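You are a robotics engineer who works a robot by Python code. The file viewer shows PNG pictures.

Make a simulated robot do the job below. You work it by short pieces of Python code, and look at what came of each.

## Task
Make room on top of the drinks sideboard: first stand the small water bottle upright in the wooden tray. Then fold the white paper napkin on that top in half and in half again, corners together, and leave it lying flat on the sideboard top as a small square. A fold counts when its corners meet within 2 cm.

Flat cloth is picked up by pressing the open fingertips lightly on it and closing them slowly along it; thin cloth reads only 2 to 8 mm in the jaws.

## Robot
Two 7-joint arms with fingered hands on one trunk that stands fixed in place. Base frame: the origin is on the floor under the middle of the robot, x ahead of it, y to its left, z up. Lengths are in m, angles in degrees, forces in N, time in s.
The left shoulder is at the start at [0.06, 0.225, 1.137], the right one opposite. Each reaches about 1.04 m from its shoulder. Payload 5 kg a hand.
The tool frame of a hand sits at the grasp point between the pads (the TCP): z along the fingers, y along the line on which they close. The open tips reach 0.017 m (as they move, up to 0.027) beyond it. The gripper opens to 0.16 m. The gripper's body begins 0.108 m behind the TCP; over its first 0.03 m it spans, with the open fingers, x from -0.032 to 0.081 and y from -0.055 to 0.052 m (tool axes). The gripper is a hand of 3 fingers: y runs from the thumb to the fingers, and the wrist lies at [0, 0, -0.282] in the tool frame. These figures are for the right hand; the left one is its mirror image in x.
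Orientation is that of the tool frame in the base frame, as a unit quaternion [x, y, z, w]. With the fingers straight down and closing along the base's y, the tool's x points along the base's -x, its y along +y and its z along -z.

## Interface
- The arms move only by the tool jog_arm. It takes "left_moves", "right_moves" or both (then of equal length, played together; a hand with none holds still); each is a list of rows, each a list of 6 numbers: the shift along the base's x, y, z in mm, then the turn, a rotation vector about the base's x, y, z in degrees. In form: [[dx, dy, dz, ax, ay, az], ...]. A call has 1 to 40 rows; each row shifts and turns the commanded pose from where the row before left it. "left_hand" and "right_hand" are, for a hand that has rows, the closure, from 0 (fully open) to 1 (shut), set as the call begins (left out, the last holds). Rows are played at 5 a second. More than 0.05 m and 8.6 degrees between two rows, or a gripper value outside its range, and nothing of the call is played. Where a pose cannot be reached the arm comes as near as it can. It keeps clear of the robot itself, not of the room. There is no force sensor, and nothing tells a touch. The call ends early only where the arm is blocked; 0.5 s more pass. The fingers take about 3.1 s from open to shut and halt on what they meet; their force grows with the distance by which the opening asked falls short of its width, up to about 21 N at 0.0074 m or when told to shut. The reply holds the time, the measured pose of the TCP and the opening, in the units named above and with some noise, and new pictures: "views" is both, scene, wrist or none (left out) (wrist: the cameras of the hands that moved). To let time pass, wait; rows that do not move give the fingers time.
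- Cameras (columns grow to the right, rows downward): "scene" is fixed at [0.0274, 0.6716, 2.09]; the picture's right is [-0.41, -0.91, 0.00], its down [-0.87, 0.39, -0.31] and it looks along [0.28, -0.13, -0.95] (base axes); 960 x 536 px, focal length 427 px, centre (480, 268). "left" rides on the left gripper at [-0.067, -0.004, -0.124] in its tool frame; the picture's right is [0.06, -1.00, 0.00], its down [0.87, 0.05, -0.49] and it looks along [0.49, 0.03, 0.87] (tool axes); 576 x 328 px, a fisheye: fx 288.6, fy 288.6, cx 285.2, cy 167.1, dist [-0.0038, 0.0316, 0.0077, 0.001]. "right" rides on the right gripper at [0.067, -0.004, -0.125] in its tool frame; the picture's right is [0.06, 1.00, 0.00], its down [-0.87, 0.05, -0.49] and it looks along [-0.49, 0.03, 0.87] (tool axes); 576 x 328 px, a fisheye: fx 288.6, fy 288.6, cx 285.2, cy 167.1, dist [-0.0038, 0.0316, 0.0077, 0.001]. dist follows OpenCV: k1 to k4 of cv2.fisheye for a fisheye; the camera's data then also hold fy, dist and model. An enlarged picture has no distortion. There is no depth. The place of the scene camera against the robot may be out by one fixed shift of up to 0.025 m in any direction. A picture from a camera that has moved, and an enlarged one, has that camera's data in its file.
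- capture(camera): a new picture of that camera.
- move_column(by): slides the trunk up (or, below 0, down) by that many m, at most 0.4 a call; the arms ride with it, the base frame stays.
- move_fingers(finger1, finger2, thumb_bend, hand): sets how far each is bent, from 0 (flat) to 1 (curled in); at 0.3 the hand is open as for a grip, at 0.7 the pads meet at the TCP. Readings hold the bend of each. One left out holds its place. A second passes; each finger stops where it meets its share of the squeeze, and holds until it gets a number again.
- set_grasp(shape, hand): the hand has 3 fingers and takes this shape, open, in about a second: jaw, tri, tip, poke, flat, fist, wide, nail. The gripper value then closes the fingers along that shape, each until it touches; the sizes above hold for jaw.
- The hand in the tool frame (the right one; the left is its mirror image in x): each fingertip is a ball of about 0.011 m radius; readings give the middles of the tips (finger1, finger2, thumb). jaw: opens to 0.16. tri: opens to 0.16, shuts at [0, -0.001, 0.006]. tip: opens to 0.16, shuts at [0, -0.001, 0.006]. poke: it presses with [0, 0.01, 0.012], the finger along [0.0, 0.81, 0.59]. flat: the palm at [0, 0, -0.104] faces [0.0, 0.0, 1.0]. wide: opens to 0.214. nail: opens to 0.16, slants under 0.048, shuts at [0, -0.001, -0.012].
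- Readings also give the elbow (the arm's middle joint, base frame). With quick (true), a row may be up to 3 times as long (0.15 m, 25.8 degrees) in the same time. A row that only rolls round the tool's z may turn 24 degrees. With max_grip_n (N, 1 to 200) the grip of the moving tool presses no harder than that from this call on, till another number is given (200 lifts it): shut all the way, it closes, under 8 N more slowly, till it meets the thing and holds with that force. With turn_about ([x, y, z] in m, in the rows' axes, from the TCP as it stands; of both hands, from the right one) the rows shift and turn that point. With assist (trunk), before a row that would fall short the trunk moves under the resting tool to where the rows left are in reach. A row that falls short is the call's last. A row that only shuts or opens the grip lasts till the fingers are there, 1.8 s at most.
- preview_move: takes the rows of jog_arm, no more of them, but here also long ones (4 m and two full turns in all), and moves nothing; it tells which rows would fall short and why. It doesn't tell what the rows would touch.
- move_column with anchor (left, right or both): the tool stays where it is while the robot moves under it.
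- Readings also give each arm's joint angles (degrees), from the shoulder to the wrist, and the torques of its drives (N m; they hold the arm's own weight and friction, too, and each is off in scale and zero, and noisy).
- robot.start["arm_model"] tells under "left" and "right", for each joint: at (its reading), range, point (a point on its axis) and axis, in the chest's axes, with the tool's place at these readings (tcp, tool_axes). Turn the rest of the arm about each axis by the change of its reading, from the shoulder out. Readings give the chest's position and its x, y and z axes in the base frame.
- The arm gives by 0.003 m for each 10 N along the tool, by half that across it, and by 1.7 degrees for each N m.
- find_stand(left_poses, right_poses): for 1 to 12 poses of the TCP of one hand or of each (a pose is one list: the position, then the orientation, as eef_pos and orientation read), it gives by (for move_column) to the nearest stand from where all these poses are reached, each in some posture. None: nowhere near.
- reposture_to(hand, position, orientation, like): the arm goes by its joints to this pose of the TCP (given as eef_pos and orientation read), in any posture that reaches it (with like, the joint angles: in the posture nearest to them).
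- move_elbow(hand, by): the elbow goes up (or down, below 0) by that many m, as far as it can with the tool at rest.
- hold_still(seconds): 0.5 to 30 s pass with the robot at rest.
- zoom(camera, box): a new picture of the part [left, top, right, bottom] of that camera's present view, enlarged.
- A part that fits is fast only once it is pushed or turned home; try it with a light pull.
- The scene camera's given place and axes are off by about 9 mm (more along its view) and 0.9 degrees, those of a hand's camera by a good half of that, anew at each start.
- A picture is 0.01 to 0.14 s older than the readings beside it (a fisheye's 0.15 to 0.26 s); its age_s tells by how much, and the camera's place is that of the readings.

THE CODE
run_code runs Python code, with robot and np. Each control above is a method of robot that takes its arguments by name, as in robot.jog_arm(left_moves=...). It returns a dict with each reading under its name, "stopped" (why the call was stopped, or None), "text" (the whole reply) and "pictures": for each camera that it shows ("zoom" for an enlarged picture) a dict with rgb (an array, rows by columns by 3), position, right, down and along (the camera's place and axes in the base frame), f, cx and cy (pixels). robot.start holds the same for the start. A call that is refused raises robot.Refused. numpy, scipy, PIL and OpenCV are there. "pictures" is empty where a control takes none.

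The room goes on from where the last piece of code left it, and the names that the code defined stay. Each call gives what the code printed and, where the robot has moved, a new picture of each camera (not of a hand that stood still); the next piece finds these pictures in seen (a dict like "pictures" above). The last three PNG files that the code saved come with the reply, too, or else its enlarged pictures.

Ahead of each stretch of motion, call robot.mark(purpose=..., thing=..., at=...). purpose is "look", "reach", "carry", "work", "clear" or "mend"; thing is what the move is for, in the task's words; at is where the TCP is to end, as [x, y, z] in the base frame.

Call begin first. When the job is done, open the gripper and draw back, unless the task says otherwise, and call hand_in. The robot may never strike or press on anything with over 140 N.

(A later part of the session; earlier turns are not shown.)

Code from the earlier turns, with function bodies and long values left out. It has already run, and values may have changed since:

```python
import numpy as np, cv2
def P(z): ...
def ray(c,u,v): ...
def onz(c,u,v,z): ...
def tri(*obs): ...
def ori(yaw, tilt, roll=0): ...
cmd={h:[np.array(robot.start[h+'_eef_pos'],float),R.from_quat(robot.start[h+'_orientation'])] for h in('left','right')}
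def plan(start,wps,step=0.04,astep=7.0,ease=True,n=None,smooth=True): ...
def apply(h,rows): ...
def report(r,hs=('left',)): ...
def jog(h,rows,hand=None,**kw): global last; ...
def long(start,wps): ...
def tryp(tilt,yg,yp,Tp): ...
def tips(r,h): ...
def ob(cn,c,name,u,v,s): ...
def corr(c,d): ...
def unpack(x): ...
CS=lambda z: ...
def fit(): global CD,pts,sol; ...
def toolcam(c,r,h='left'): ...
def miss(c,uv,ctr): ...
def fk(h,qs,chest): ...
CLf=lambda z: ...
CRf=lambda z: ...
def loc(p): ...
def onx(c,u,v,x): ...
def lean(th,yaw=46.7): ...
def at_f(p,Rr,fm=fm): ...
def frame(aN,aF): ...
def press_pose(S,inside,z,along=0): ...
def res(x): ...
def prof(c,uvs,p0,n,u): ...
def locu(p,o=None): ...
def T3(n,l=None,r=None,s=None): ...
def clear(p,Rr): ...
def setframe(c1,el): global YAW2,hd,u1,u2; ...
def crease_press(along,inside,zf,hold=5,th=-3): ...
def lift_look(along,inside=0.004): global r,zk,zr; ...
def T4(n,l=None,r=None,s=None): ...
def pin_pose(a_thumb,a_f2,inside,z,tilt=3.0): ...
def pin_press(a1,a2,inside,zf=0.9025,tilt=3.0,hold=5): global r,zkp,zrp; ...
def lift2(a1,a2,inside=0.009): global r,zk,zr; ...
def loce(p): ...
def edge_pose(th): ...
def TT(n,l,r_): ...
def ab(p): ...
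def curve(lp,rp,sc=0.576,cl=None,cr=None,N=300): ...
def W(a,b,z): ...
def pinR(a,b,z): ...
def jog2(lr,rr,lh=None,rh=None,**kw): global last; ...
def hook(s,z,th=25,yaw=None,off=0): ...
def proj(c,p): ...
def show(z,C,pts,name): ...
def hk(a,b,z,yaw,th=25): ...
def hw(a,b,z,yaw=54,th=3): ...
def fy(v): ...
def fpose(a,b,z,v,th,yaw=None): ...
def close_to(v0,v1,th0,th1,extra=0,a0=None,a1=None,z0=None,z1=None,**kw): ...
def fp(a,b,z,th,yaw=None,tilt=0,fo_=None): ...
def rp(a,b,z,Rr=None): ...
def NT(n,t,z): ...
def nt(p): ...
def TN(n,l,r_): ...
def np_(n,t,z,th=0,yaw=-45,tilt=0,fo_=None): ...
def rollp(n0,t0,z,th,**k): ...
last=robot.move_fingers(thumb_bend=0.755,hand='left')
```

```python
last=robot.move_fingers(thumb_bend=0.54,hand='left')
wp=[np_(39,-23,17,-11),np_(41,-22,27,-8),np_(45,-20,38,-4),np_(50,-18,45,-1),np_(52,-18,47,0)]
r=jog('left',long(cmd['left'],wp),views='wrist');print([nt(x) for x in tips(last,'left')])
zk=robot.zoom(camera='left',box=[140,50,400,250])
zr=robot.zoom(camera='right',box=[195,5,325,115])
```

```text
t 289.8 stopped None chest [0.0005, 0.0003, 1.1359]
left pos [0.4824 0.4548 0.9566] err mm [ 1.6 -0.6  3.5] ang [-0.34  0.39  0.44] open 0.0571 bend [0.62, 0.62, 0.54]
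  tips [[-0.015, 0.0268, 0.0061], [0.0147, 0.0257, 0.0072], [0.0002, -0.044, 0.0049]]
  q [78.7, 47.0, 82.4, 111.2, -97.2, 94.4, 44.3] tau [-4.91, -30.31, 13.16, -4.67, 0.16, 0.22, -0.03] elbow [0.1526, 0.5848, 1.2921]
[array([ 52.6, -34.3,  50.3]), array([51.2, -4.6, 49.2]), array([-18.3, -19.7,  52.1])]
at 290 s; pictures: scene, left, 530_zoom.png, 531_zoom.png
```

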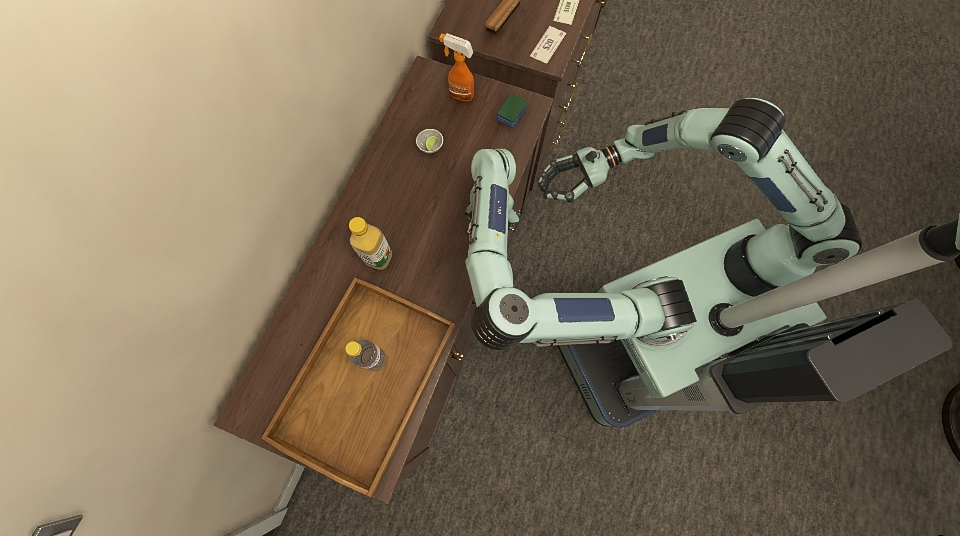

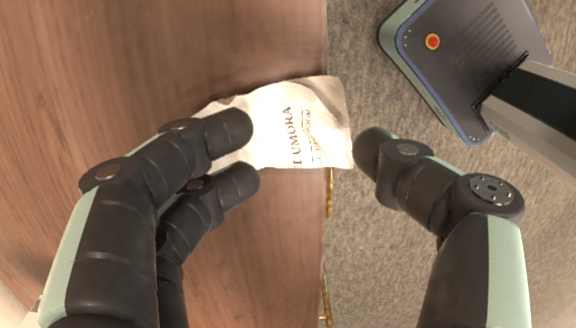

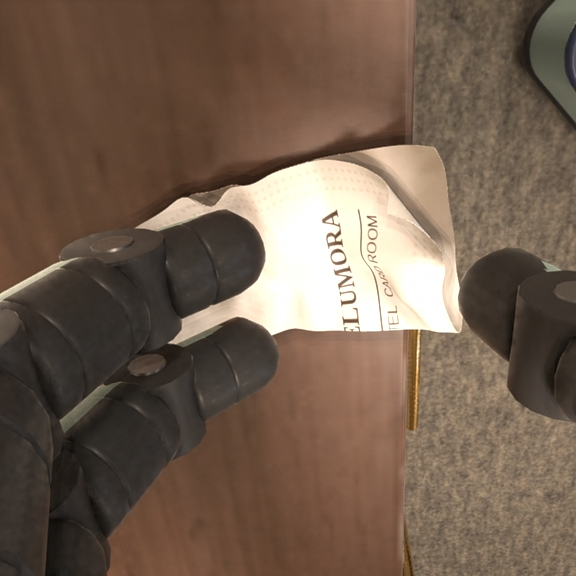

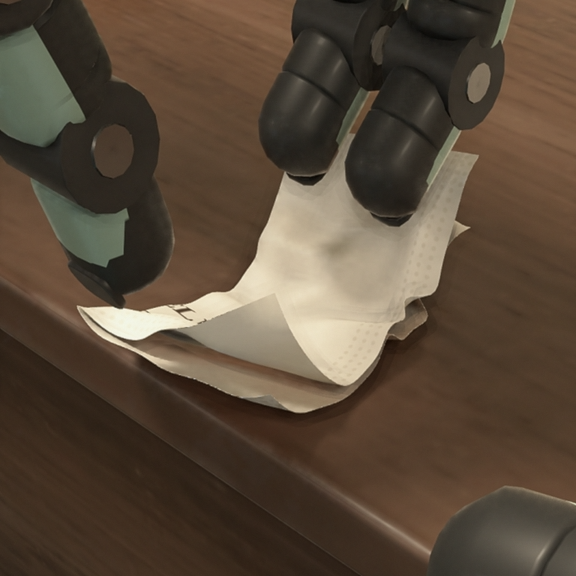

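```python
LFp=TN('LF',(461,332),(77,306));TN('LOb',(436,146),(305,413));TN('ear',(388,215),(276,293));TN('E',(345,331),(190,303))
print('folded edge');pts=[LFp]
for e,p,q in curve([(420,330),(385,331),(345,331),(315,329),(290,329),(275,334)],[(77,306),(110,308),(150,310),(190,300),(228,293),(250,268),(262,235),(275,200),(287,172)],sc=1): print(nt(p),round(e*1000,2),q.round());pts.append(p)
print(np.cumsum(np.linalg.norm(np.diff(pts,axis=0),axis=1)).round(4))
print('open edge top layer')
for e,p,q in curve([(375,170),(340,160),(300,163),(270,173),(245,184),(215,203),(185,197),(160,211),(140,225)],[(276,293),(300,345),(325,378),(345,386),(365,372),(380,345),(392,325),(403,318),(408,298),(432,293),(445,260),(458,210),(478,155)],sc=1): print(nt(p),round(e*1000,2),q.round())
```

```text
LF [-14.7   7.3  24.7] [0.0012, 0.0012]
LOb [ -1.8 -54.4  20.1] [0.0045, 0.0045]
ear [ 10.6 -38.   37.9] [0.0004, 0.0004]
E [22.7 11.5  9.9] [0.0003, 0.0003]
folded edge
[-1.8  7.6 19.5] 0.02 [124. 309.]
[ 9.1 10.5 13.7] 0.04 [152. 309.]
[22.5 11.4 10.8] 0.01 [189. 300.]
[32.9 11.3  8.4] 0.06 [217. 295.]
[41.1  8.6 12.4] 0.05 [244. 275.]
[43.1 -4.2 38. ] 0.02 [276. 199.]
[0.0139 0.0266 0.0403 0.051  0.0605 0.0892]
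open edge top layer
[ 12.6 -46.2  24.8] 0.01 [305. 352.]
[ 21.7 -46.7  12.7] 0.01 [333. 381.]
[ 33.5 -45.6   8.8] 0.03 [361. 375.]
[ 42.2 -44.4  13.9] 0.01 [381. 343.]
[ 49.7 -42.1  15.4] 0.04 [394. 324.]
[ 60.5 -35.4   9.7] 0.07 [401. 319.]
[ 67.5 -39.4  16.2] 0.08 [430. 294.]
[ 74.7 -36.7  19.3] 0.06 [441. 270.]
[ 81.5 -32.7  19. ] 0.03 [446. 258.]
at 290 s; pictures: none, as the robot has not moved
```

```python
robot.mark(purpose='work',thing='white paper napkin',at=[float(x) for x in np_(54,-16.5,11)[0]])
last=robot.move_fingers(thumb_bend=0.47,hand='left')
wp=[np_(*x) for x in ((50.5,-17,41,0),(49.5,-16.5,34,0),(50.5,-16.5,27,0.5),(52,-16.5,20,1),(53,-16.5,14.5,1.5),(53.5,-16.5,11.5,1.5),(53.5,-16.5,10.8,1.5))]
r=jog('left',long(cmd['left'],wp),views='wrist');print([nt(x) for x in tips(last,'left')])
zk=robot.zoom(camera='left',box=[140,50,400,250])
zr=robot.zoom(camera='right',box=[195,5,325,115])
```

```text
t 292.5 stopped None chest [0.0003, 0.0001, 1.1354]
left pos [0.4798 0.4558 0.9212] err mm [-0.9 -1.6  5. ] ang [-0.14  0.3   0.33] open 0.0702 bend [0.62, 0.62, 0.47]
  tips [[-0.015, 0.0268, 0.0061], [0.0147, 0.0257, 0.0072], [-0.0003, -0.058, 0.0059]]
  q [78.8, 49.7, 79.8, 113.8, -101.5, 91.1, 48.6] tau [-3.85, -28.73, 12.8, -2.62, 0.18, 0.1, 0.07] elbow [0.158, 0.5936, 1.2744]
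[array([ 51.6, -31.8,  15.6]), array([50.3, -2.1, 14.6]), array([-33.3, -17.6,  14.1])]
at 292 s; pictures: scene, left, 535_zoom.png, 536_zoom.png
```

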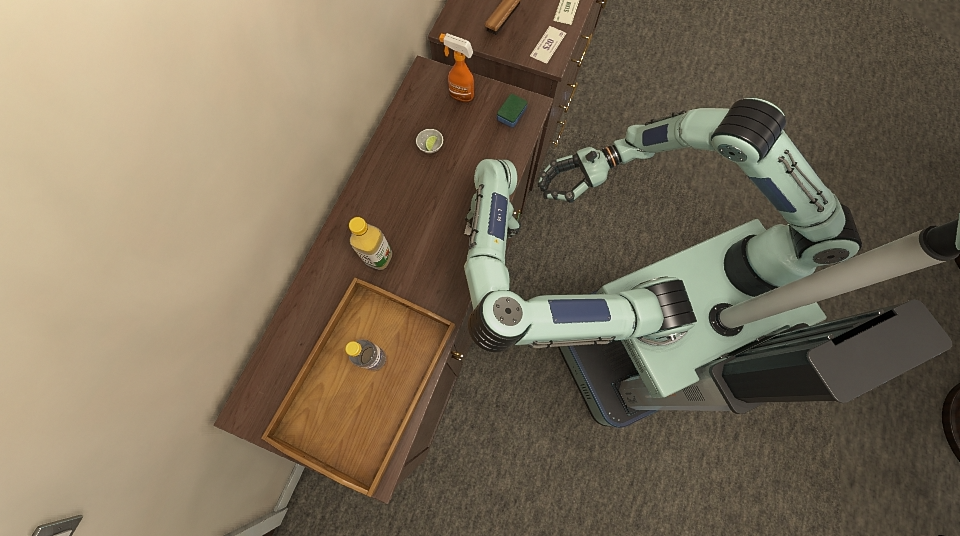

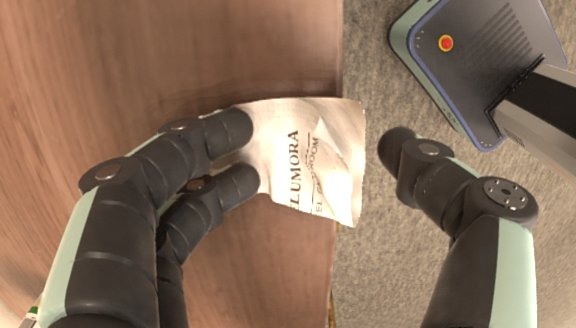

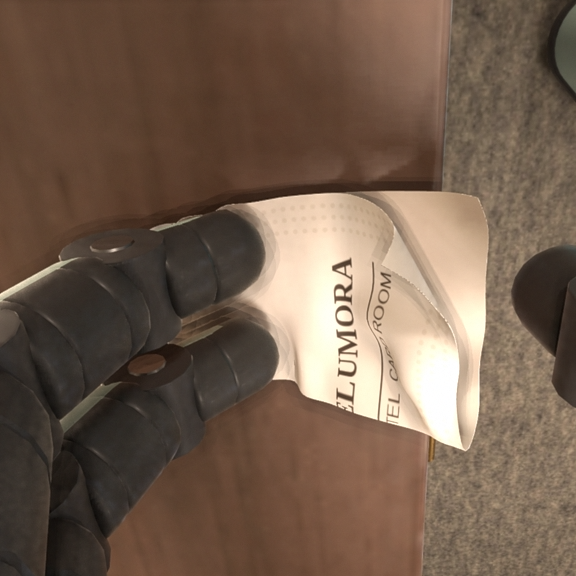

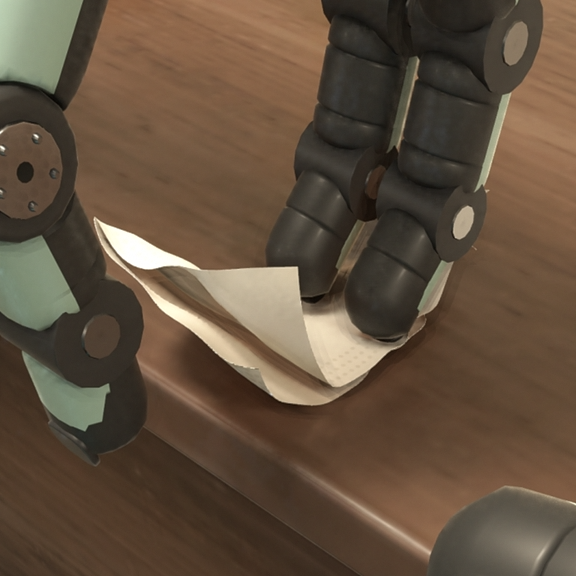

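```python
LFp=TN('LF',(467,450),(95,218));TN('LOb',(479,198),(272,398));TN('ear',(384,265),(298,267))
print('folded edge');pts=[LFp]
for e,p,q in curve([(432,436),(400,426),(370,418),(338,409),(305,396),(295,381),(275,379)],[(95,218),(130,233),(165,252),(200,268),(230,275),(260,285),(275,290)],sc=1): print(nt(p),round(e*1000,2),q.round());pts.append(p)
print(np.cumsum(np.linalg.norm(np.diff(pts,axis=0),axis=1)).round(4))
print([nt(onz(CLf(zk),u,v,z)) for u,v,z in ((338,409,0.92),(338,409,0.915),(305,396,0.912),(295,381,0.906),(275,379,0.905))])
print('open edge top layer');pts=[]
for e,p,q in curve([(386,258),(392,228),(378,205),(345,193),(300,195),(265,201),(235,204)],[(298,267),(301,310),(312,350),(328,382),(340,388),(360,378),(385,355),(405,342),(420,325)],sc=1): print(nt(p),round(e*1000,2),q.round());pts.append(p)
print(np.cumsum(np.linalg.norm(np.diff(pts,axis=0),axis=1)).round(4))
```

```text
LF [-3.6  9.3 42.2] [0.0017, 0.0017]
LOb [ -4.1 -48.   21.7] [0.0024, 0.0024]
ear [ 16.4 -40.2  43. ] [0.0, 0.0]
folded edge
[ 4.7  7.1 36.9] 0.08 [136. 236.]
[11.8  8.8 30.9] 0.01 [156. 247.]
[19.1 10.7 25. ] 0.05 [175. 257.]
[27.5 12.6 18.3] 0.03 [197. 267.]
[36.9 11.5 13.1] 0.09 [227. 274.]
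[39.3  6.9 12.4] 0.05 [244. 280.]
[45.7  9.   7.9] 0.04 [256. 284.]
[0.0101 0.0195 0.0291 0.04   0.0508 0.0561 0.0642]
[array([27.5, 11.2, 20. ]), array([27.7, 15.1, 15. ]), array([37. , 12.4, 12. ]), array([40.2, 11.2,  6. ]), array([46.2, 10.9,  5. ])]
open edge top layer
[ 15.9 -40.9  41.3] 0.03 [299. 276.]
[ 14.1 -43.8  32.8] 0.01 [303. 317.]
[ 16.2 -45.4  21.9] 0.03 [315. 356.]
[ 23.4 -45.   10.1] 0.02 [334. 385.]
[ 34.3 -44.1   6.7] 0.03 [360. 378.]
[ 42.8 -43.6   8.4] 0.02 [380. 359.]
[ 50.1 -43.3   9. ] 0.01 [397. 347.]
[0.0092 0.0204 0.0342 0.0457 0.0544 0.0617]
at 292 s; pictures: none, as the robot has not moved
```

```python
robot.mark(purpose='work',thing='white paper napkin',at=[float(x) for x in rollp(54,-16.5,11,-24)[0]])
last=robot.move_fingers(thumb_bend=0.655,hand='left');print([nt(x) for x in tips(last,'left')])
r=jog('left',long(cmd['left'],[rollp(54,-16.5,11,th) for th in (-3,-10,-17,-22,-24)]))
last=robot.move_fingers(thumb_bend=0.755,hand='left');print([nt(x) for x in tips(last,'left')],last['left_bend'],last['left_fingertips'])
zk=robot.zoom(camera='left',box=[140,50,400,250])
zr=robot.zoom(camera='right',box=[205,0,335,110])
```

```text
[array([ 51.5, -31.7,  15.5]), array([50.3, -2. , 14.5]), array([  1.8, -17.1,  15.7])]
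t 295.1 stopped None chest [-0.0007, 0.0019, 1.137]
left pos [0.4879 0.4649 0.9298] err mm [0.1 0.4 2.2] ang [0.14 0.23 0.47] open 0.0362 bend [0.62, 0.62, 0.65]
  tips [[-0.015, 0.0268, 0.0061], [0.0142, 0.0266, 0.0059], [0.0001, -0.0221, 0.005]]
  q [67.5, 53.9, 68.6, 86.7, -88.4, 112.3, 18.6] tau [-5.45, -36.28, 12.71, -3.03, 0.37, 0.53, 0.08] elbow [0.2183, 0.5789, 1.2492]
[array([ 59. , -30.9,  13.5]), array([58.7, -1.7, 13.9]), array([ 35.7, -16.3,  31.4])] [0.62, 0.62, 0.74] [[-0.015, 0.0268, 0.0061], [0.0142, 0.0266, 0.0059], [-0.0001, -0.0017, -0.0007]]
at 296 s; pictures: scene, left, 541_zoom.png, 542_zoom.png
```

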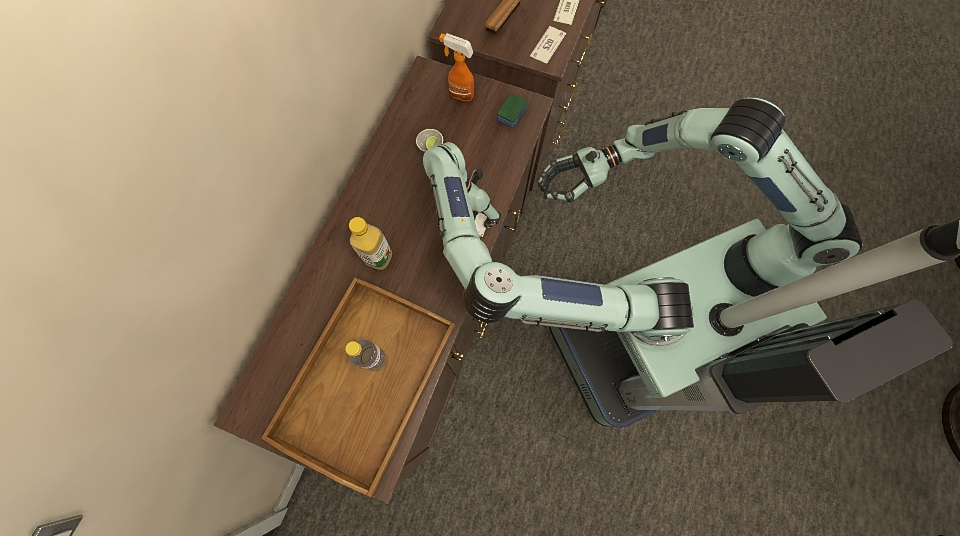

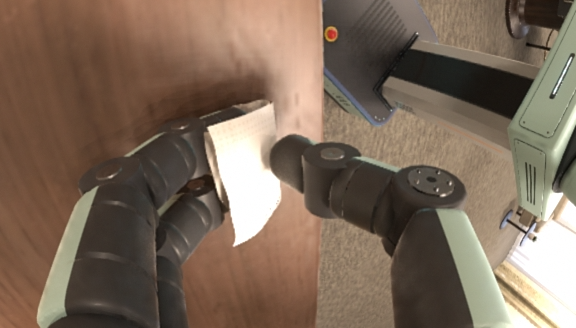

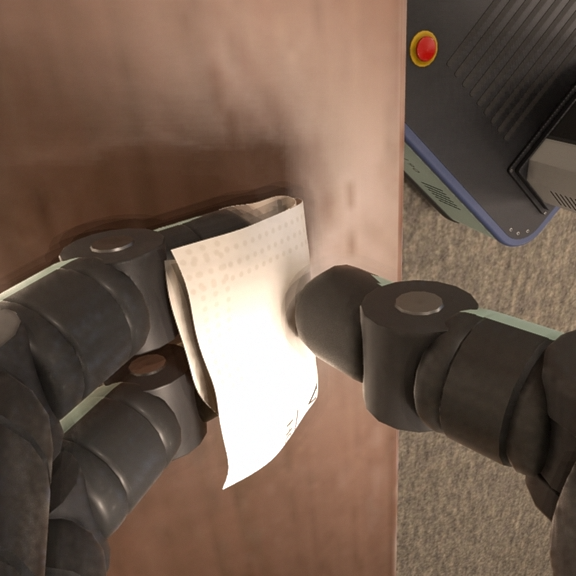

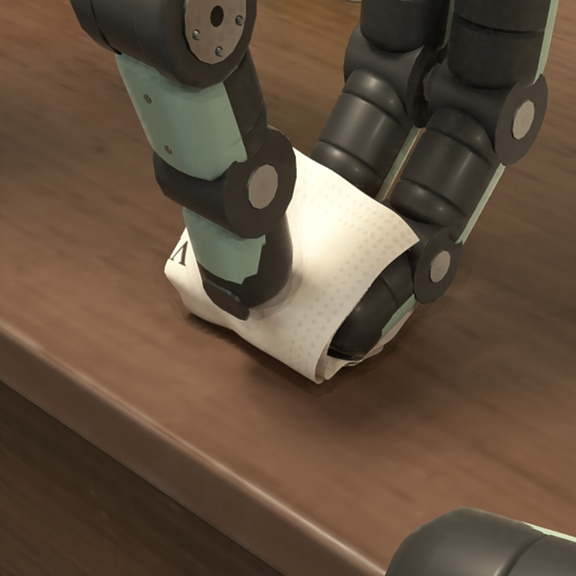

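```python
robot.mark(purpose='work',thing='white paper napkin',at=[float(x) for x in np_(92,-16.5,11,-15)[0]])
last=robot.move_fingers(thumb_bend=0.5,hand='left');print([nt(x) for x in tips(last,'left')])
zk=robot.zoom(camera='left',box=[140,50,400,250])
zr=robot.zoom(camera='right',box=[205,0,335,110])
```

```text
[array([ 59. , -30.9,  13.4]), array([58.7, -1.7, 13.8]), array([-11. , -16.9,  45.2])]
at 297 s; pictures: scene, left, 545_zoom.png, 546_zoom.png
```

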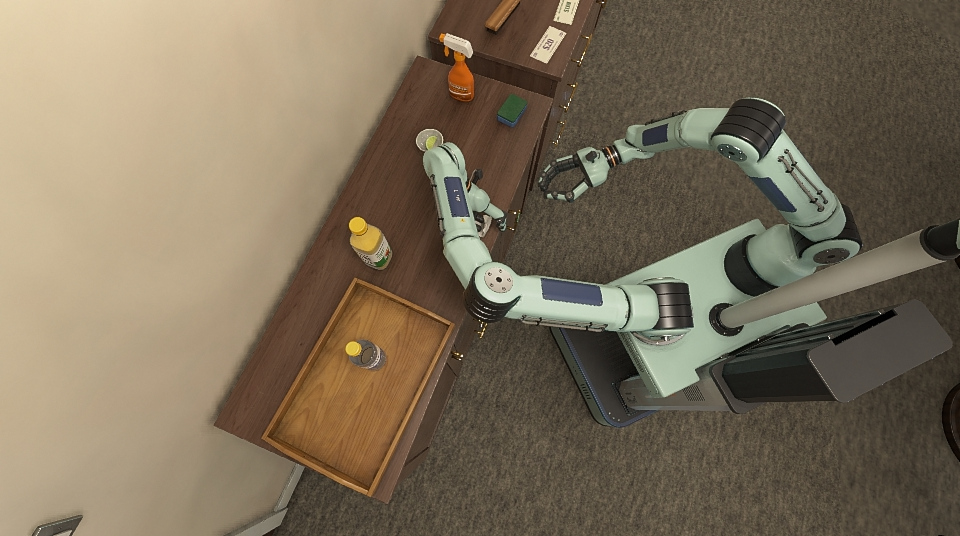

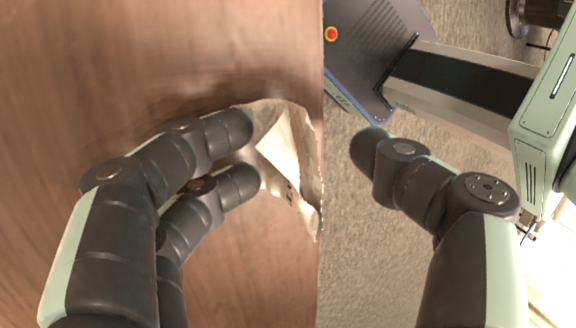

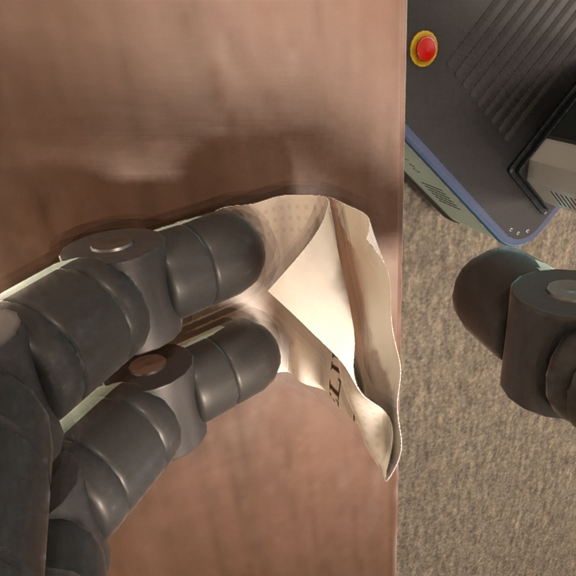

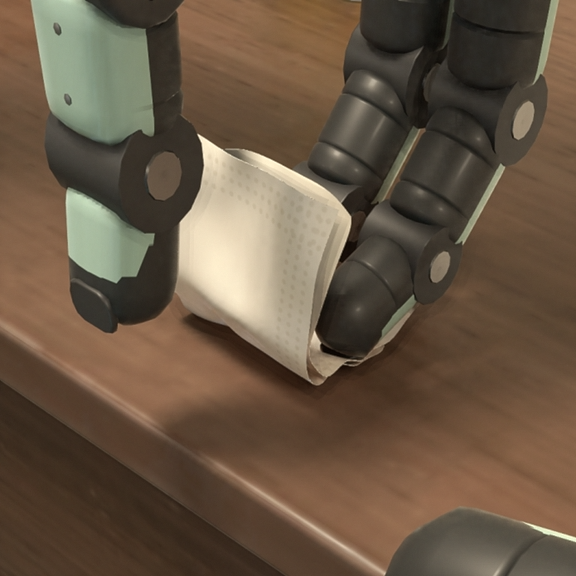

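```python
last=robot.move_fingers(thumb_bend=0.42,hand='left')
wp=[np_(*x) for x in ((61,-16.5,17,-22),(66,-16.5,27,-17),(73,-16.5,39,-11),(81,-16.5,50,-6),(86,-16.5,55,-3))]
r=jog('left',long(cmd['left'],wp),views='wrist');print([nt(x) for x in tips(last,'left')])
zk=robot.zoom(camera='left',box=[170,40,400,220])
zr=robot.zoom(camera='right',box=[215,0,345,110])
```

```text
t 299.6 stopped None chest [0.0001, -0.0001, 1.1359]
left pos [0.504  0.4803 0.9657] err mm [-0.1 -0.4  3.2] ang [-0.14  0.19  0.33] open 0.0813 bend [0.62, 0.62, 0.44]
  tips [[-0.015, 0.0268, 0.0061], [0.0142, 0.0266, 0.0059], [-0.0003, -0.0689, 0.0051]]
  q [75.0, 47.0, 78.6, 101.4, -94.8, 98.0, 35.0] tau [-4.7, -32.0, 13.63, -4.73, 0.23, 0.21, -0.02] elbow [0.1736, 0.5774, 1.2948]
[array([ 85.5, -31.6,  58.1]), array([85.1, -2.4, 58.3]), array([-10.1, -17.5,  64.5])]
at 300 s; pictures: scene, left, 550_zoom.png, 551_zoom.png
```

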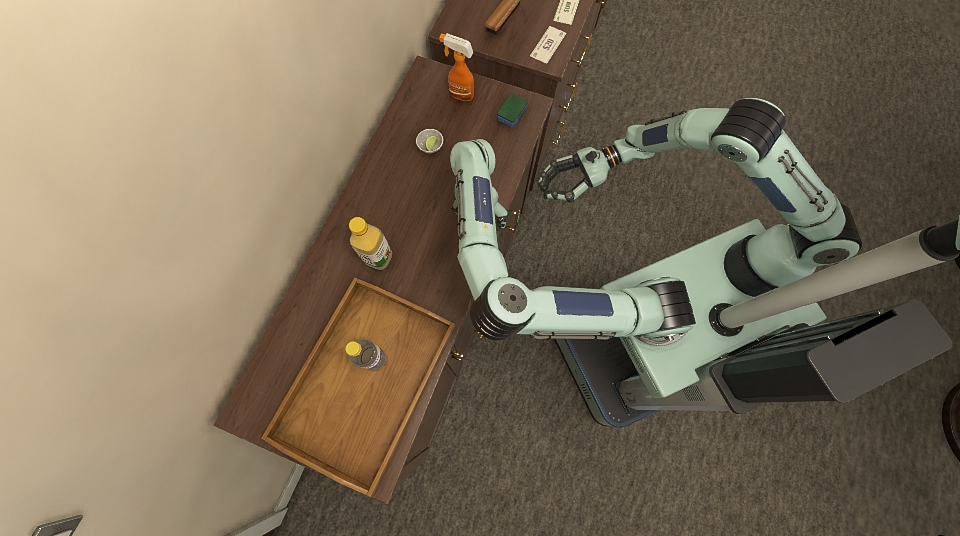

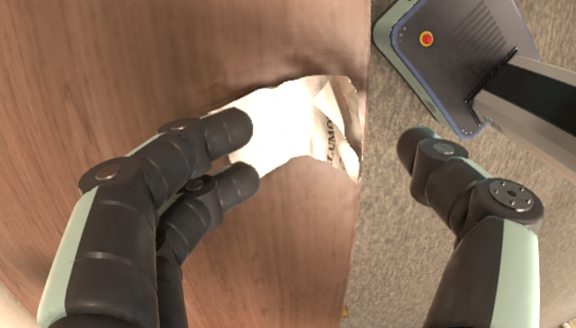

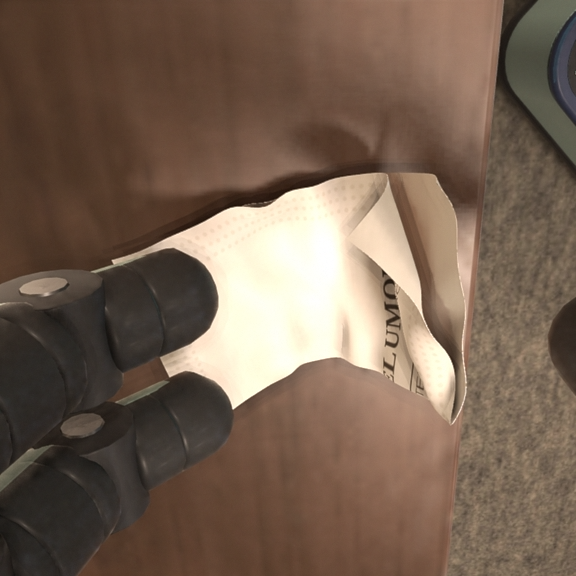

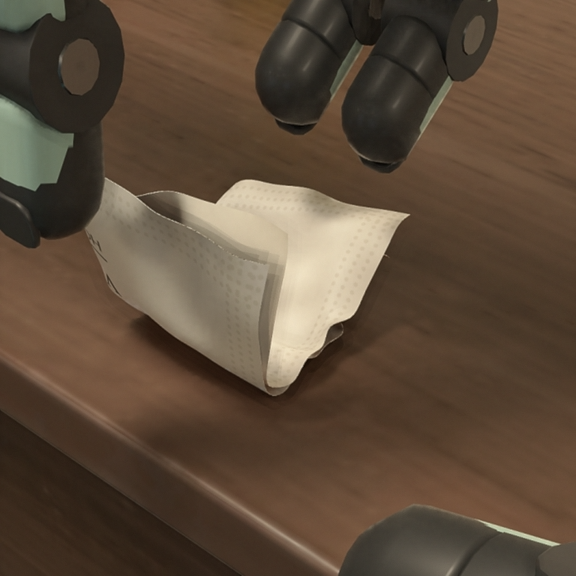

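```python
TN('UI',(112,260),(410,214));TN('ear',(351,236),(288,236));TN('LOb',(452,200),(270,262));TN('crease open',(385,173),(275,396))
print('LF',[ (nt(onz(CLf(zk),453,424,z)),proj(CRf(zr),onz(CLf(zk),453,424,z)).round()) for z in (0.94,0.95,0.96)])
print('UF',[ (nt(onz(CRf(zr),244,180,z)),proj(CLf(zk),onz(CRf(zr),244,180,z)).round()) for z in (0.905,0.91,0.915,0.92,0.925)])
print('folded edge',[nt(onz(CLf(zk),u,v,z)) for u,v,z in ((338,358,0.905),(300,366,0.907),(270,387,0.912),(235,408,0.918))])
print('far end',[nt(onz(CLf(zk),u,v,z)) for u,v,z in ((163,360,0.915),(163,360,0.92),(163,360,0.925))])
print('UO',[nt(onz(CRf(zr),389,257,z)) for z in (0.902,0.905,0.91)])
```

```text
UI [104.8 -31.6  29.1] [0.0008, 0.0008]
ear [ 46.3 -37.8  44.5] [0.0007, 0.0007]
LOb [ 26.4 -47.7  49.7] [0.003, 0.003]
crease open [ 32.6 -45.3   9.3] [0.0021, 0.0021]
LF [(array([17.1, 19.7, 40. ]), array([ 49., 210.])), (array([20.4, 12.9, 50. ]), array([ 71., 175.])), (array([23.7,  6.2, 60. ]), array([ 94., 138.]))]
UF [(array([123.5,  53.3,   5. ]), array([117., 475.])), (array([115.5,  45.4,  10. ]), array([133., 463.])), (array([107.4,  37.4,  15. ]), array([151., 450.])), (array([99.4, 29.4, 20. ]), array([171., 437.])), (array([91.4, 21.5, 25. ]), array([192., 422.]))]
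folded edge [array([44.9, 14.3,  5. ]), array([57.4, 15. ,  7. ]), array([67.4, 19. , 12. ]), array([78.7, 22.1, 18. ])]
far end [array([98.7,  5.2, 15. ]), array([97.8,  2.7, 20. ]), array([96.9,  0.3, 25. ])]
UO [array([124.4, -11.7,   2. ]), array([119.6, -15.3,   5. ]), array([111.7, -21.3,  10. ])]
at 300 s; pictures: none, as the robot has not moved
```

```python
YA=-37
robot.mark(purpose='mend',thing='white paper napkin',at=[float(x) for x in np_(61,-20.5,11,0,YA)[0]])
wp=[np_(*x) for x in ((82,-17,49,-2,-43),(75,-18.5,39,-1,-40),(67,-19.5,29,0,-38),(62.5,-20.5,21,1,YA),(61,-20.5,14.5,1.5,YA),(61,-20.5,11.3,1.5,YA),(61,-20.5,10.8,1.5,YA))]
r=jog('left',long(cmd['left'],wp),views='wrist');print([nt(x) for x in tips(last,'left')])
zk=robot.zoom(camera='left',box=[140,50,400,250])
zr=robot.zoom(camera='right',box=[215,0,345,110])
```

```text
t 301.3 stopped None chest [0.0003, 0.0004, 1.1378]
left pos [0.493  0.4573 0.9186] err mm [ 1.3 -0.1  2.4] ang [ 0.03 -0.12  0.27] open 0.0815 bend [0.62, 0.62, 0.44]
  tips [[-0.0149, 0.026, 0.0064], [0.0142, 0.0266, 0.0059], [-0.0003, -0.0689, 0.0051]]
  q [76.8, 50.0, 78.2, 112.0, -101.6, 90.7, 56.3] tau [-4.4, -29.65, 12.58, -3.47, 0.07, 0.13, -0.02] elbow [0.1659, 0.5913, 1.2744]
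[array([ 63. , -36.2,  12.9]), array([59.4, -7.3, 13.4]), array([-33. , -35.4,  11.6])]
at 301 s; pictures: scene, left, 554_zoom.png, 555_zoom.png
```

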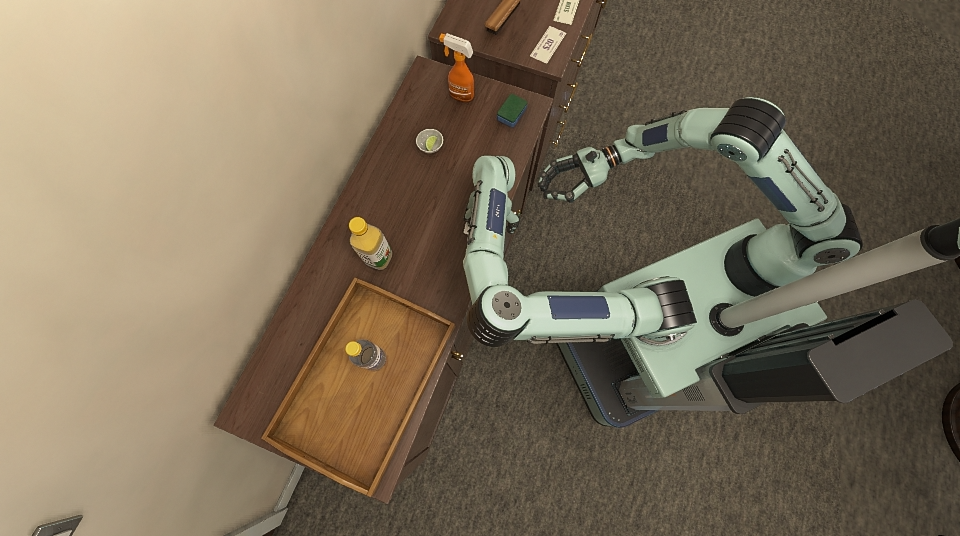

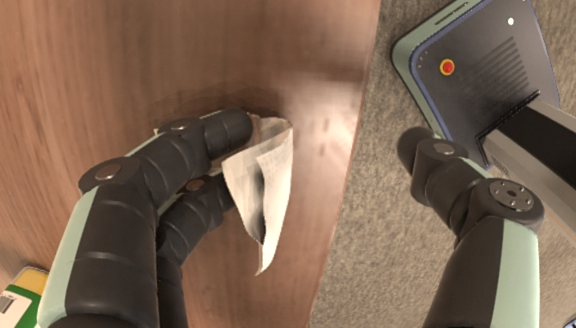

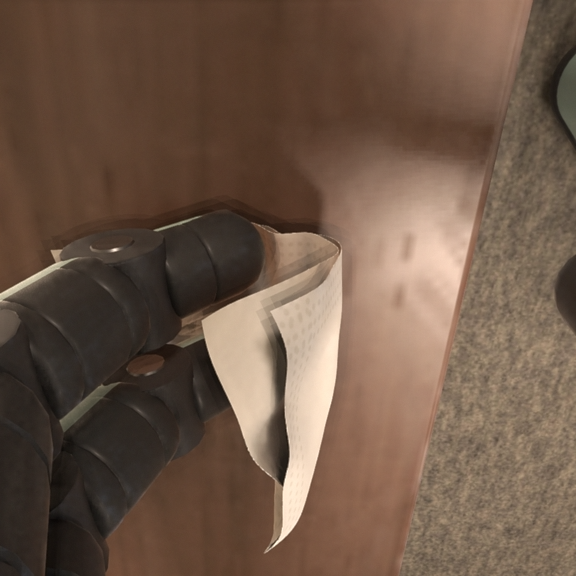

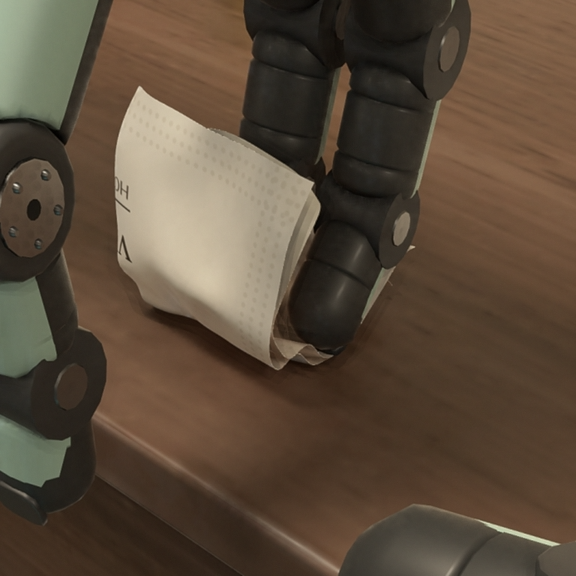

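```python
a_=TN('hinge open',(340,245),(278,370));b_=TN('LOb',(271,311),(313,182));c_=TN('LF',(266,553),(138,87));TN('ear',(202,320),(320,203));d_=TN('UI',(52,250),(414,246));e_=TN('kink',(272,229),(300,356))
print(np.linalg.norm(a_-b_),np.linalg.norm(a_-e_),np.linalg.norm(e_-d_))
print('folded side hinge',[nt(onz(CRf(zr),u,v,z)) for u,v,z in ((118,260,0.92),(118,260,0.925),(143,300,0.908),(143,300,0.912),(185,318,0.905))])
```

```text
hinge open [ 36.7 -42.4  14. ] [0.0023, 0.0023]
LOb [ 47.4 -45.   59.4] [0.0003, 0.0003]
LF [45.6 12.6 63. ] [0.0015, 0.0015]
ear [ 61.9 -34.9  46.5] [0.0003, 0.0003]
UI [101.7 -36.7  22.4] [0.0007, 0.0007]
kink [ 52.1 -40.2   9.3] [0.0009, 0.0009]
0.0467322158687131 0.016254537827942107 0.05145998445394245
folded side hinge [array([37.2, 18.2, 20. ]), array([31.1, 10.6, 25. ]), array([41.7, 14. ,  8. ]), array([37.1,  8.5, 12. ]), array([47.4,  2.4,  5. ])]
at 301 s; pictures: none, as the robot has not moved
```

```python
ux=np.array([np.cos(np.radians(YA+45)),np.sin(np.radians(YA+45))])
def rp2(n0,t0,z,th):
    d=-11*np.radians(th);return np_(n0+d*ux[0],t0+d*ux[1],z,th,YA)
robot.mark(purpose='work',thing='white paper napkin',at=[float(x) for x in rp2(61,-20.5,10.8,-15)[0]])
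r=jog('left',long(cmd['left'],[rp2(61,-20.5,10.8,0)]))
last=robot.move_fingers(thumb_bend=0.70,hand='left');print([nt(x) for x in tips(last,'left')],last['left_bend'])
r=jog('left',long(cmd['left'],[rp2(61,-20.5,10.8,th) for th in (-4,-9)]))
last=robot.move_fingers(thumb_bend=0.765,hand='left');print([nt(x) for x in tips(last,'left')],last['left_bend'],last['left_fingertips'])
zk=robot.zoom(camera='left',box=[140,50,400,250])
zr=robot.zoom(camera='right',box=[215,0,345,110])
```

```text
t 301.8 stopped None chest [0.0005, 0.0003, 1.1378]
left pos [0.4932 0.4573 0.919 ] err mm [ 1.4 -0.2  2.1] ang [0.15 0.07 0.28] open 0.0815 bend [0.62, 0.62, 0.44]
  tips [[-0.0149, 0.026, 0.0064], [0.0142, 0.0266, 0.0059], [-0.0003, -0.0689, 0.0051]]
  q [76.5, 50.1, 77.9, 110.7, -100.4, 91.5, 54.7] tau [-4.2, -29.1, 12.92, -2.83, 0.21, 0.23, 0.0] elbow [0.1687, 0.5924, 1.2721]
[array([ 59.6, -35.9,  13.1]), array([54.3, -7.5, 13.5]), array([  0.4, -29.4,  11.7])] [0.62, 0.62, 0.64]
t 303.8 stopped None chest [0.0007, -0.0006, 1.139]
left pos [0.4928 0.4592 0.9224] err mm [-0.8 -0.7  1.4] ang [-0.02  0.15  0.16] open 0.032 bend [0.62, 0.62, 0.68]
  tips [[-0.0143, 0.0257, 0.0059], [0.0142, 0.0266, 0.0059], [-0.0005, -0.018, 0.0056]]
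  q [74.5, 52.4, 76.5, 102.0, -94.6, 97.7, 43.8] tau [-4.9, -32.61, 12.96, -3.07, 0.39, 0.41, 0.02] elbow [0.1831, 0.5897, 1.2601]
[array([ 62.5, -34.7,  12.5]), array([59.5, -6.3, 12.5]), array([ 37. , -24.6,  24.6])] [0.62, 0.62, 0.76] [[-0.0143, 0.0257, 0.0059], [0.0142, 0.0266, 0.0059], [-0.0008, 0.0002, -0.0023]]
at 305 s; pictures: scene, left, 561_zoom.png, 562_zoom.png
```

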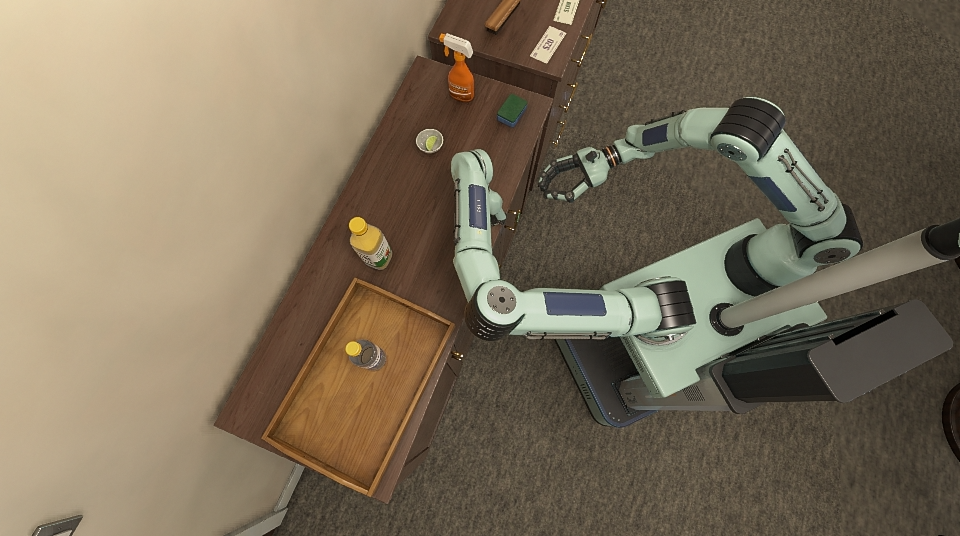

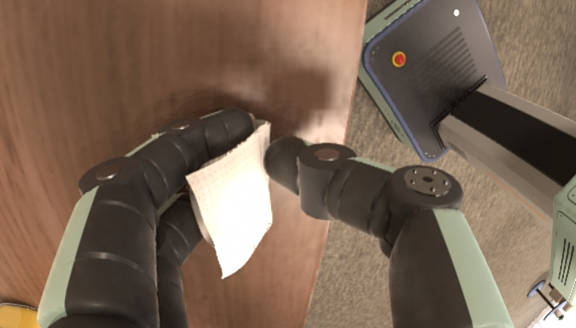

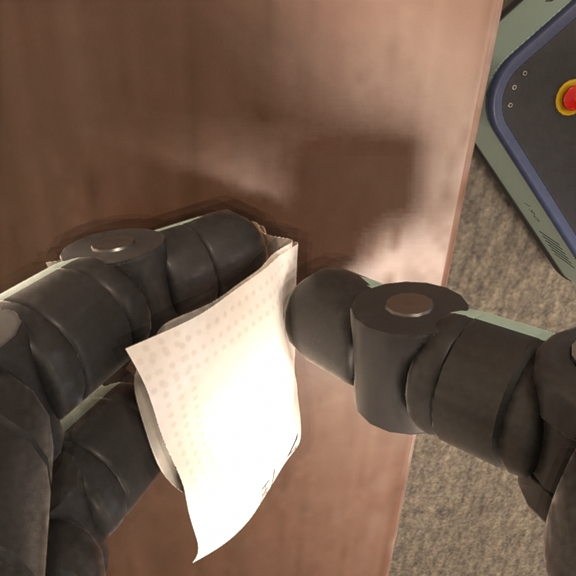

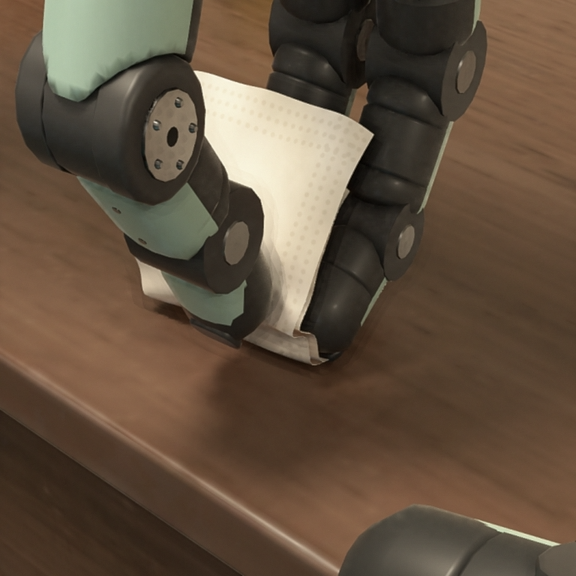

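```python
TN('hinge open',(298,243),(297,332));TN('LOb',(127,349),(374,134));TN('2nd',(276,247),(308,336));TN('3rd',(268,234),(320,360))
print('LF',[ (nt(onz(CLf(zk),194,562,z)),proj(CRf(zr),onz(CLf(zk),194,562,z)).round()) for z in (0.955,0.96,0.965)])
zk2=robot.zoom(camera='left',box=[235,100,295,160])
zr2=robot.zoom(camera='right',box=[262,42,302,82])
```

```text
hinge open [ 46.7 -42.1  19.9] [0.0004, 0.0004]
LOb [ 79.8 -36.7  58.9] [0.0002, 0.0002]
2nd [ 51.9 -40.5  16.4] [0.0012, 0.0012]
3rd [ 53.9 -42.4   9.6] [0.0022, 0.0022]
LF [(array([70.9, 21.8, 55. ]), array([190.,  89.])), (array([70.5, 15.7, 60. ]), array([203.,  76.])), (array([70. ,  9.7, 65. ]), array([218.,  62.]))]
at 305 s; pictures: 564_zoom.png, 565_zoom.png
```

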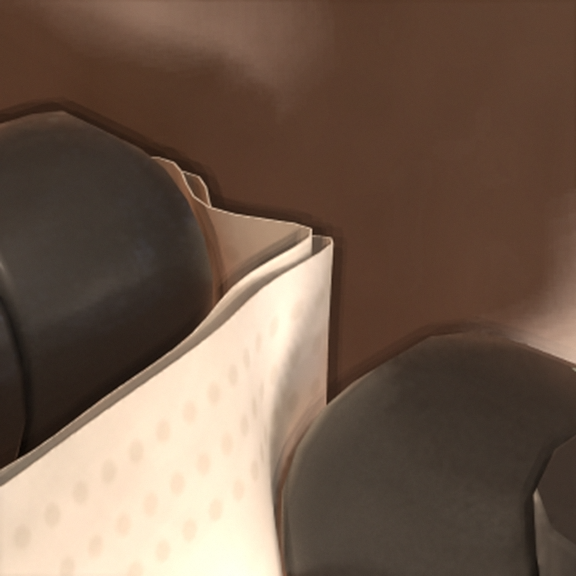

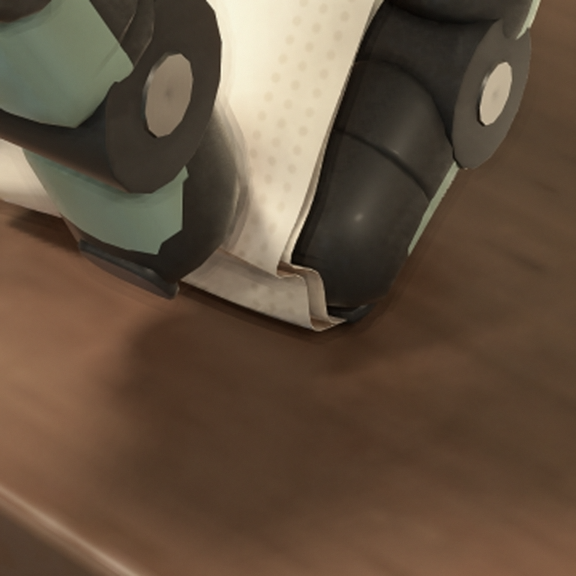

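```python
robot.mark(purpose='work',thing='white paper napkin',at=[float(x) for x in np_(95,-12,11,-15,YA)[0]])
last=robot.move_fingers(thumb_bend=0.42,hand='left')
wp=[np_(*x,YA) for x in ((64,-20,16,-8),(70,-19,25,-7),(78,-17,36,-6),(88,-14,47,-5),(95,-12,53,-4))]
r=jog('left',long(cmd['left'],wp),views='wrist');print([nt(x) for x in tips(last,'left')])
zk=robot.zoom(camera='left',box=[170,40,400,220])
zr=robot.zoom(camera='right',box=[215,0,345,110])
```

```text
t 308.3 stopped None chest [0.0006, -0.0001, 1.1378]
left pos [0.51   0.4876 0.9613] err mm [-0.1 -0.3  0.3] ang [-0.21  0.07  0.13] open 0.081 bend [0.62, 0.62, 0.44]
  tips [[-0.0143, 0.0257, 0.0059], [0.0142, 0.0266, 0.0059], [-0.0001, -0.0688, 0.005]]
  q [74.8, 48.2, 78.1, 99.4, -94.8, 98.4, 41.0] tau [-4.76, -33.13, 13.94, -3.98, 0.24, 0.2, 0.0] elbow [0.1738, 0.5815, 1.288]
[array([ 95.4, -26.4,  53.5]), array([92.2,  1.9, 53.4]), array([  0.1, -25.7,  61.4])]
at 308 s; pictures: scene, left, 568_zoom.png, 569_zoom.png
```

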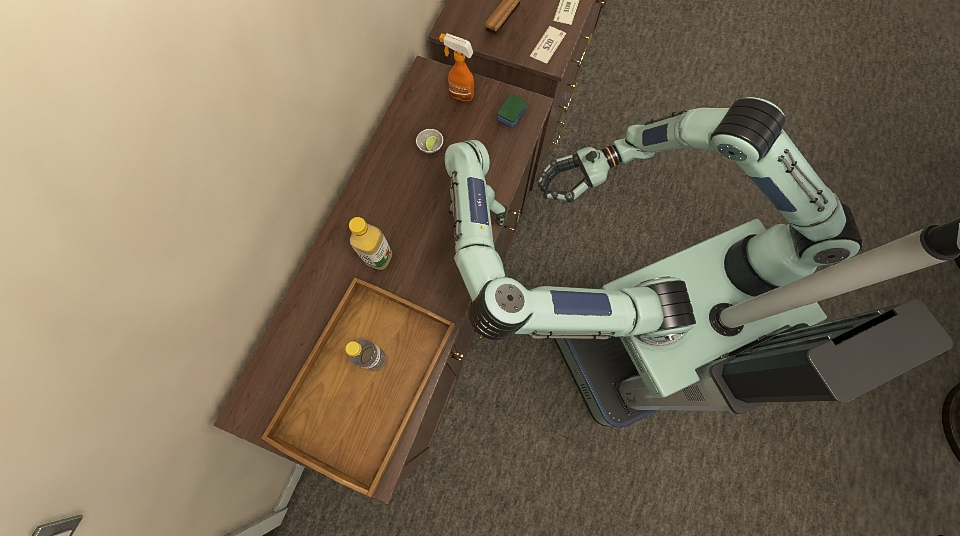

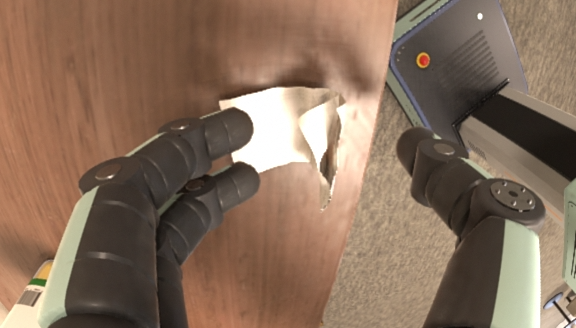

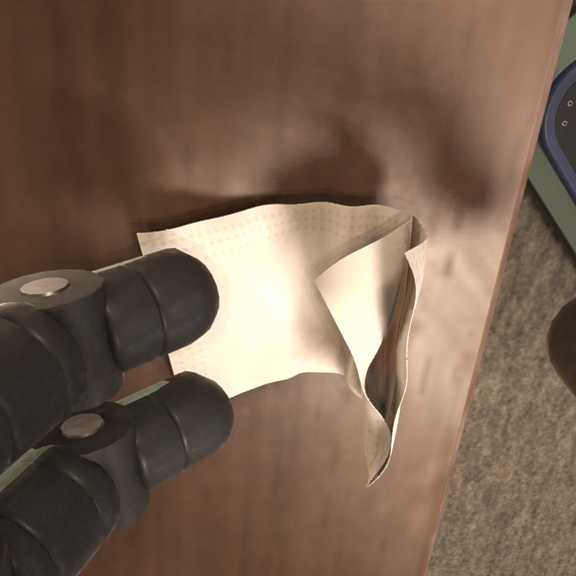

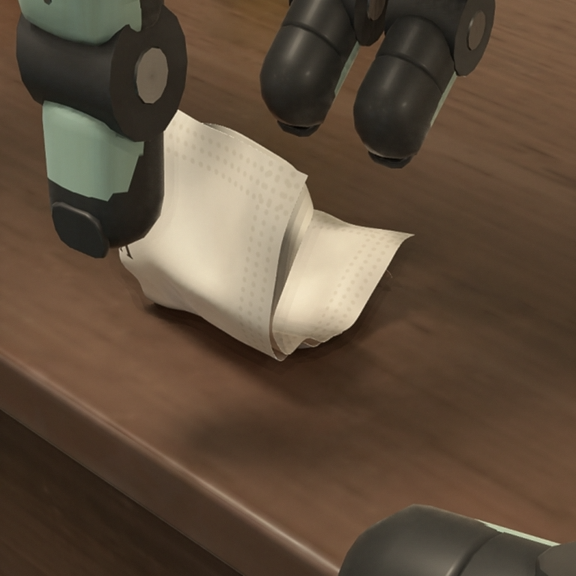

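```python
h_=TN('hinge open',(418,220),(281,361));b_=TN('LOb',(405,253),(307,176));TN('ear',(316,281),(314,205));d_=TN('UI',(136,233),(414,235))
print('open edge');pts=[h_]
for e,p,q in curve([(395,209),(375,205),(355,208),(330,202),(305,204),(275,204),(240,210),(190,223)],[(281,361),(290,350),(300,339),(315,341),(333,337),(352,325),(365,305),(380,275),(395,255),(414,235)],sc=1): print(nt(p),round(e*1000,2),q.round());pts.append(p)
pts.append(d_);print(np.cumsum(np.linalg.norm(np.diff(pts,axis=0),axis=1)).round(4),np.linalg.norm(h_-b_))
print('LF',[ (nt(onz(CLf(zk),368,487,z)),proj(CRf(zr),onz(CLf(zk),368,487,z)).round()) for z in (0.955,0.96,0.965)])
print('folded edge',[nt(onz(CLf(zk),u,v,z)) for u,v,z in ((345,374,0.905),(300,373,0.905),(270,383,0.909),(232,398,0.914))])
print('far end',[nt(onz(CLf(zk),u,v,z)) for u,v,z in ((172,365,0.91),(172,365,0.915),(172,365,0.92))])
print('folded side hinge',[nt(onz(CRf(zr),u,v,z)) for u,v,z in ((120,255,0.92),(120,255,0.925),(143,295,0.908),(143,295,0.912),(160,306,0.905))])
```

```text
hinge open [ 36.2 -41.   17.6] [0.0046, 0.0046]
LOb [ 48.5 -41.2  59.7] [0.0012, 0.0012]
ear [ 64.  -29.5  44.3] [0.0018, 0.0018]
UI [107.2 -31.6  22.4] [0.0014, 0.0014]
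open edge
[ 40.4 -40.3  14.1] 1.96 [281. 361.]
[ 44.4 -38.9  11.2] 0.29 [281. 360.]
[ 49.5 -37.4  10.9] 0.05 [289. 351.]
[ 56.6 -38.8  11.9] 0.05 [310. 340.]
[ 63.  -37.3   8.9] 0.05 [321. 340.]
[ 71.  -36.2   6.7] 0.0 [336. 335.]
[ 80.4 -33.5   4.6] 0.04 [351. 326.]
[ 93.8 -30.5  10.1] 0.02 [373. 288.]
[0.0055 0.0107 0.016  0.0233 0.0305 0.0389 0.0489 0.0637 0.082 ] 0.04386125853187529
LF [(array([45.6, 22.8, 55. ]), array([118., 114.])), (array([47.1, 19. , 60. ]), array([130.,  96.])), (array([48.6, 15.1, 65. ]), array([143.,  78.]))]
folded edge [array([44.7, 16.4,  5. ]), array([59.2, 16.6,  5. ]), array([68.9, 18.5,  9. ]), array([80.6, 21.4, 14. ])]
far end [array([99. , 12.9, 10. ]), array([98.5, 10.3, 15. ]), array([98.1,  7.7, 20. ])]
folded side hinge [array([39.7, 20. , 20. ]), array([33.6, 12.4, 25. ]), array([43.8, 16.2,  8. ]), array([39.1, 10.6, 12. ]), array([46.8, 12.4,  5. ])]
at 308 s; pictures: none, as the robot has not moved
```

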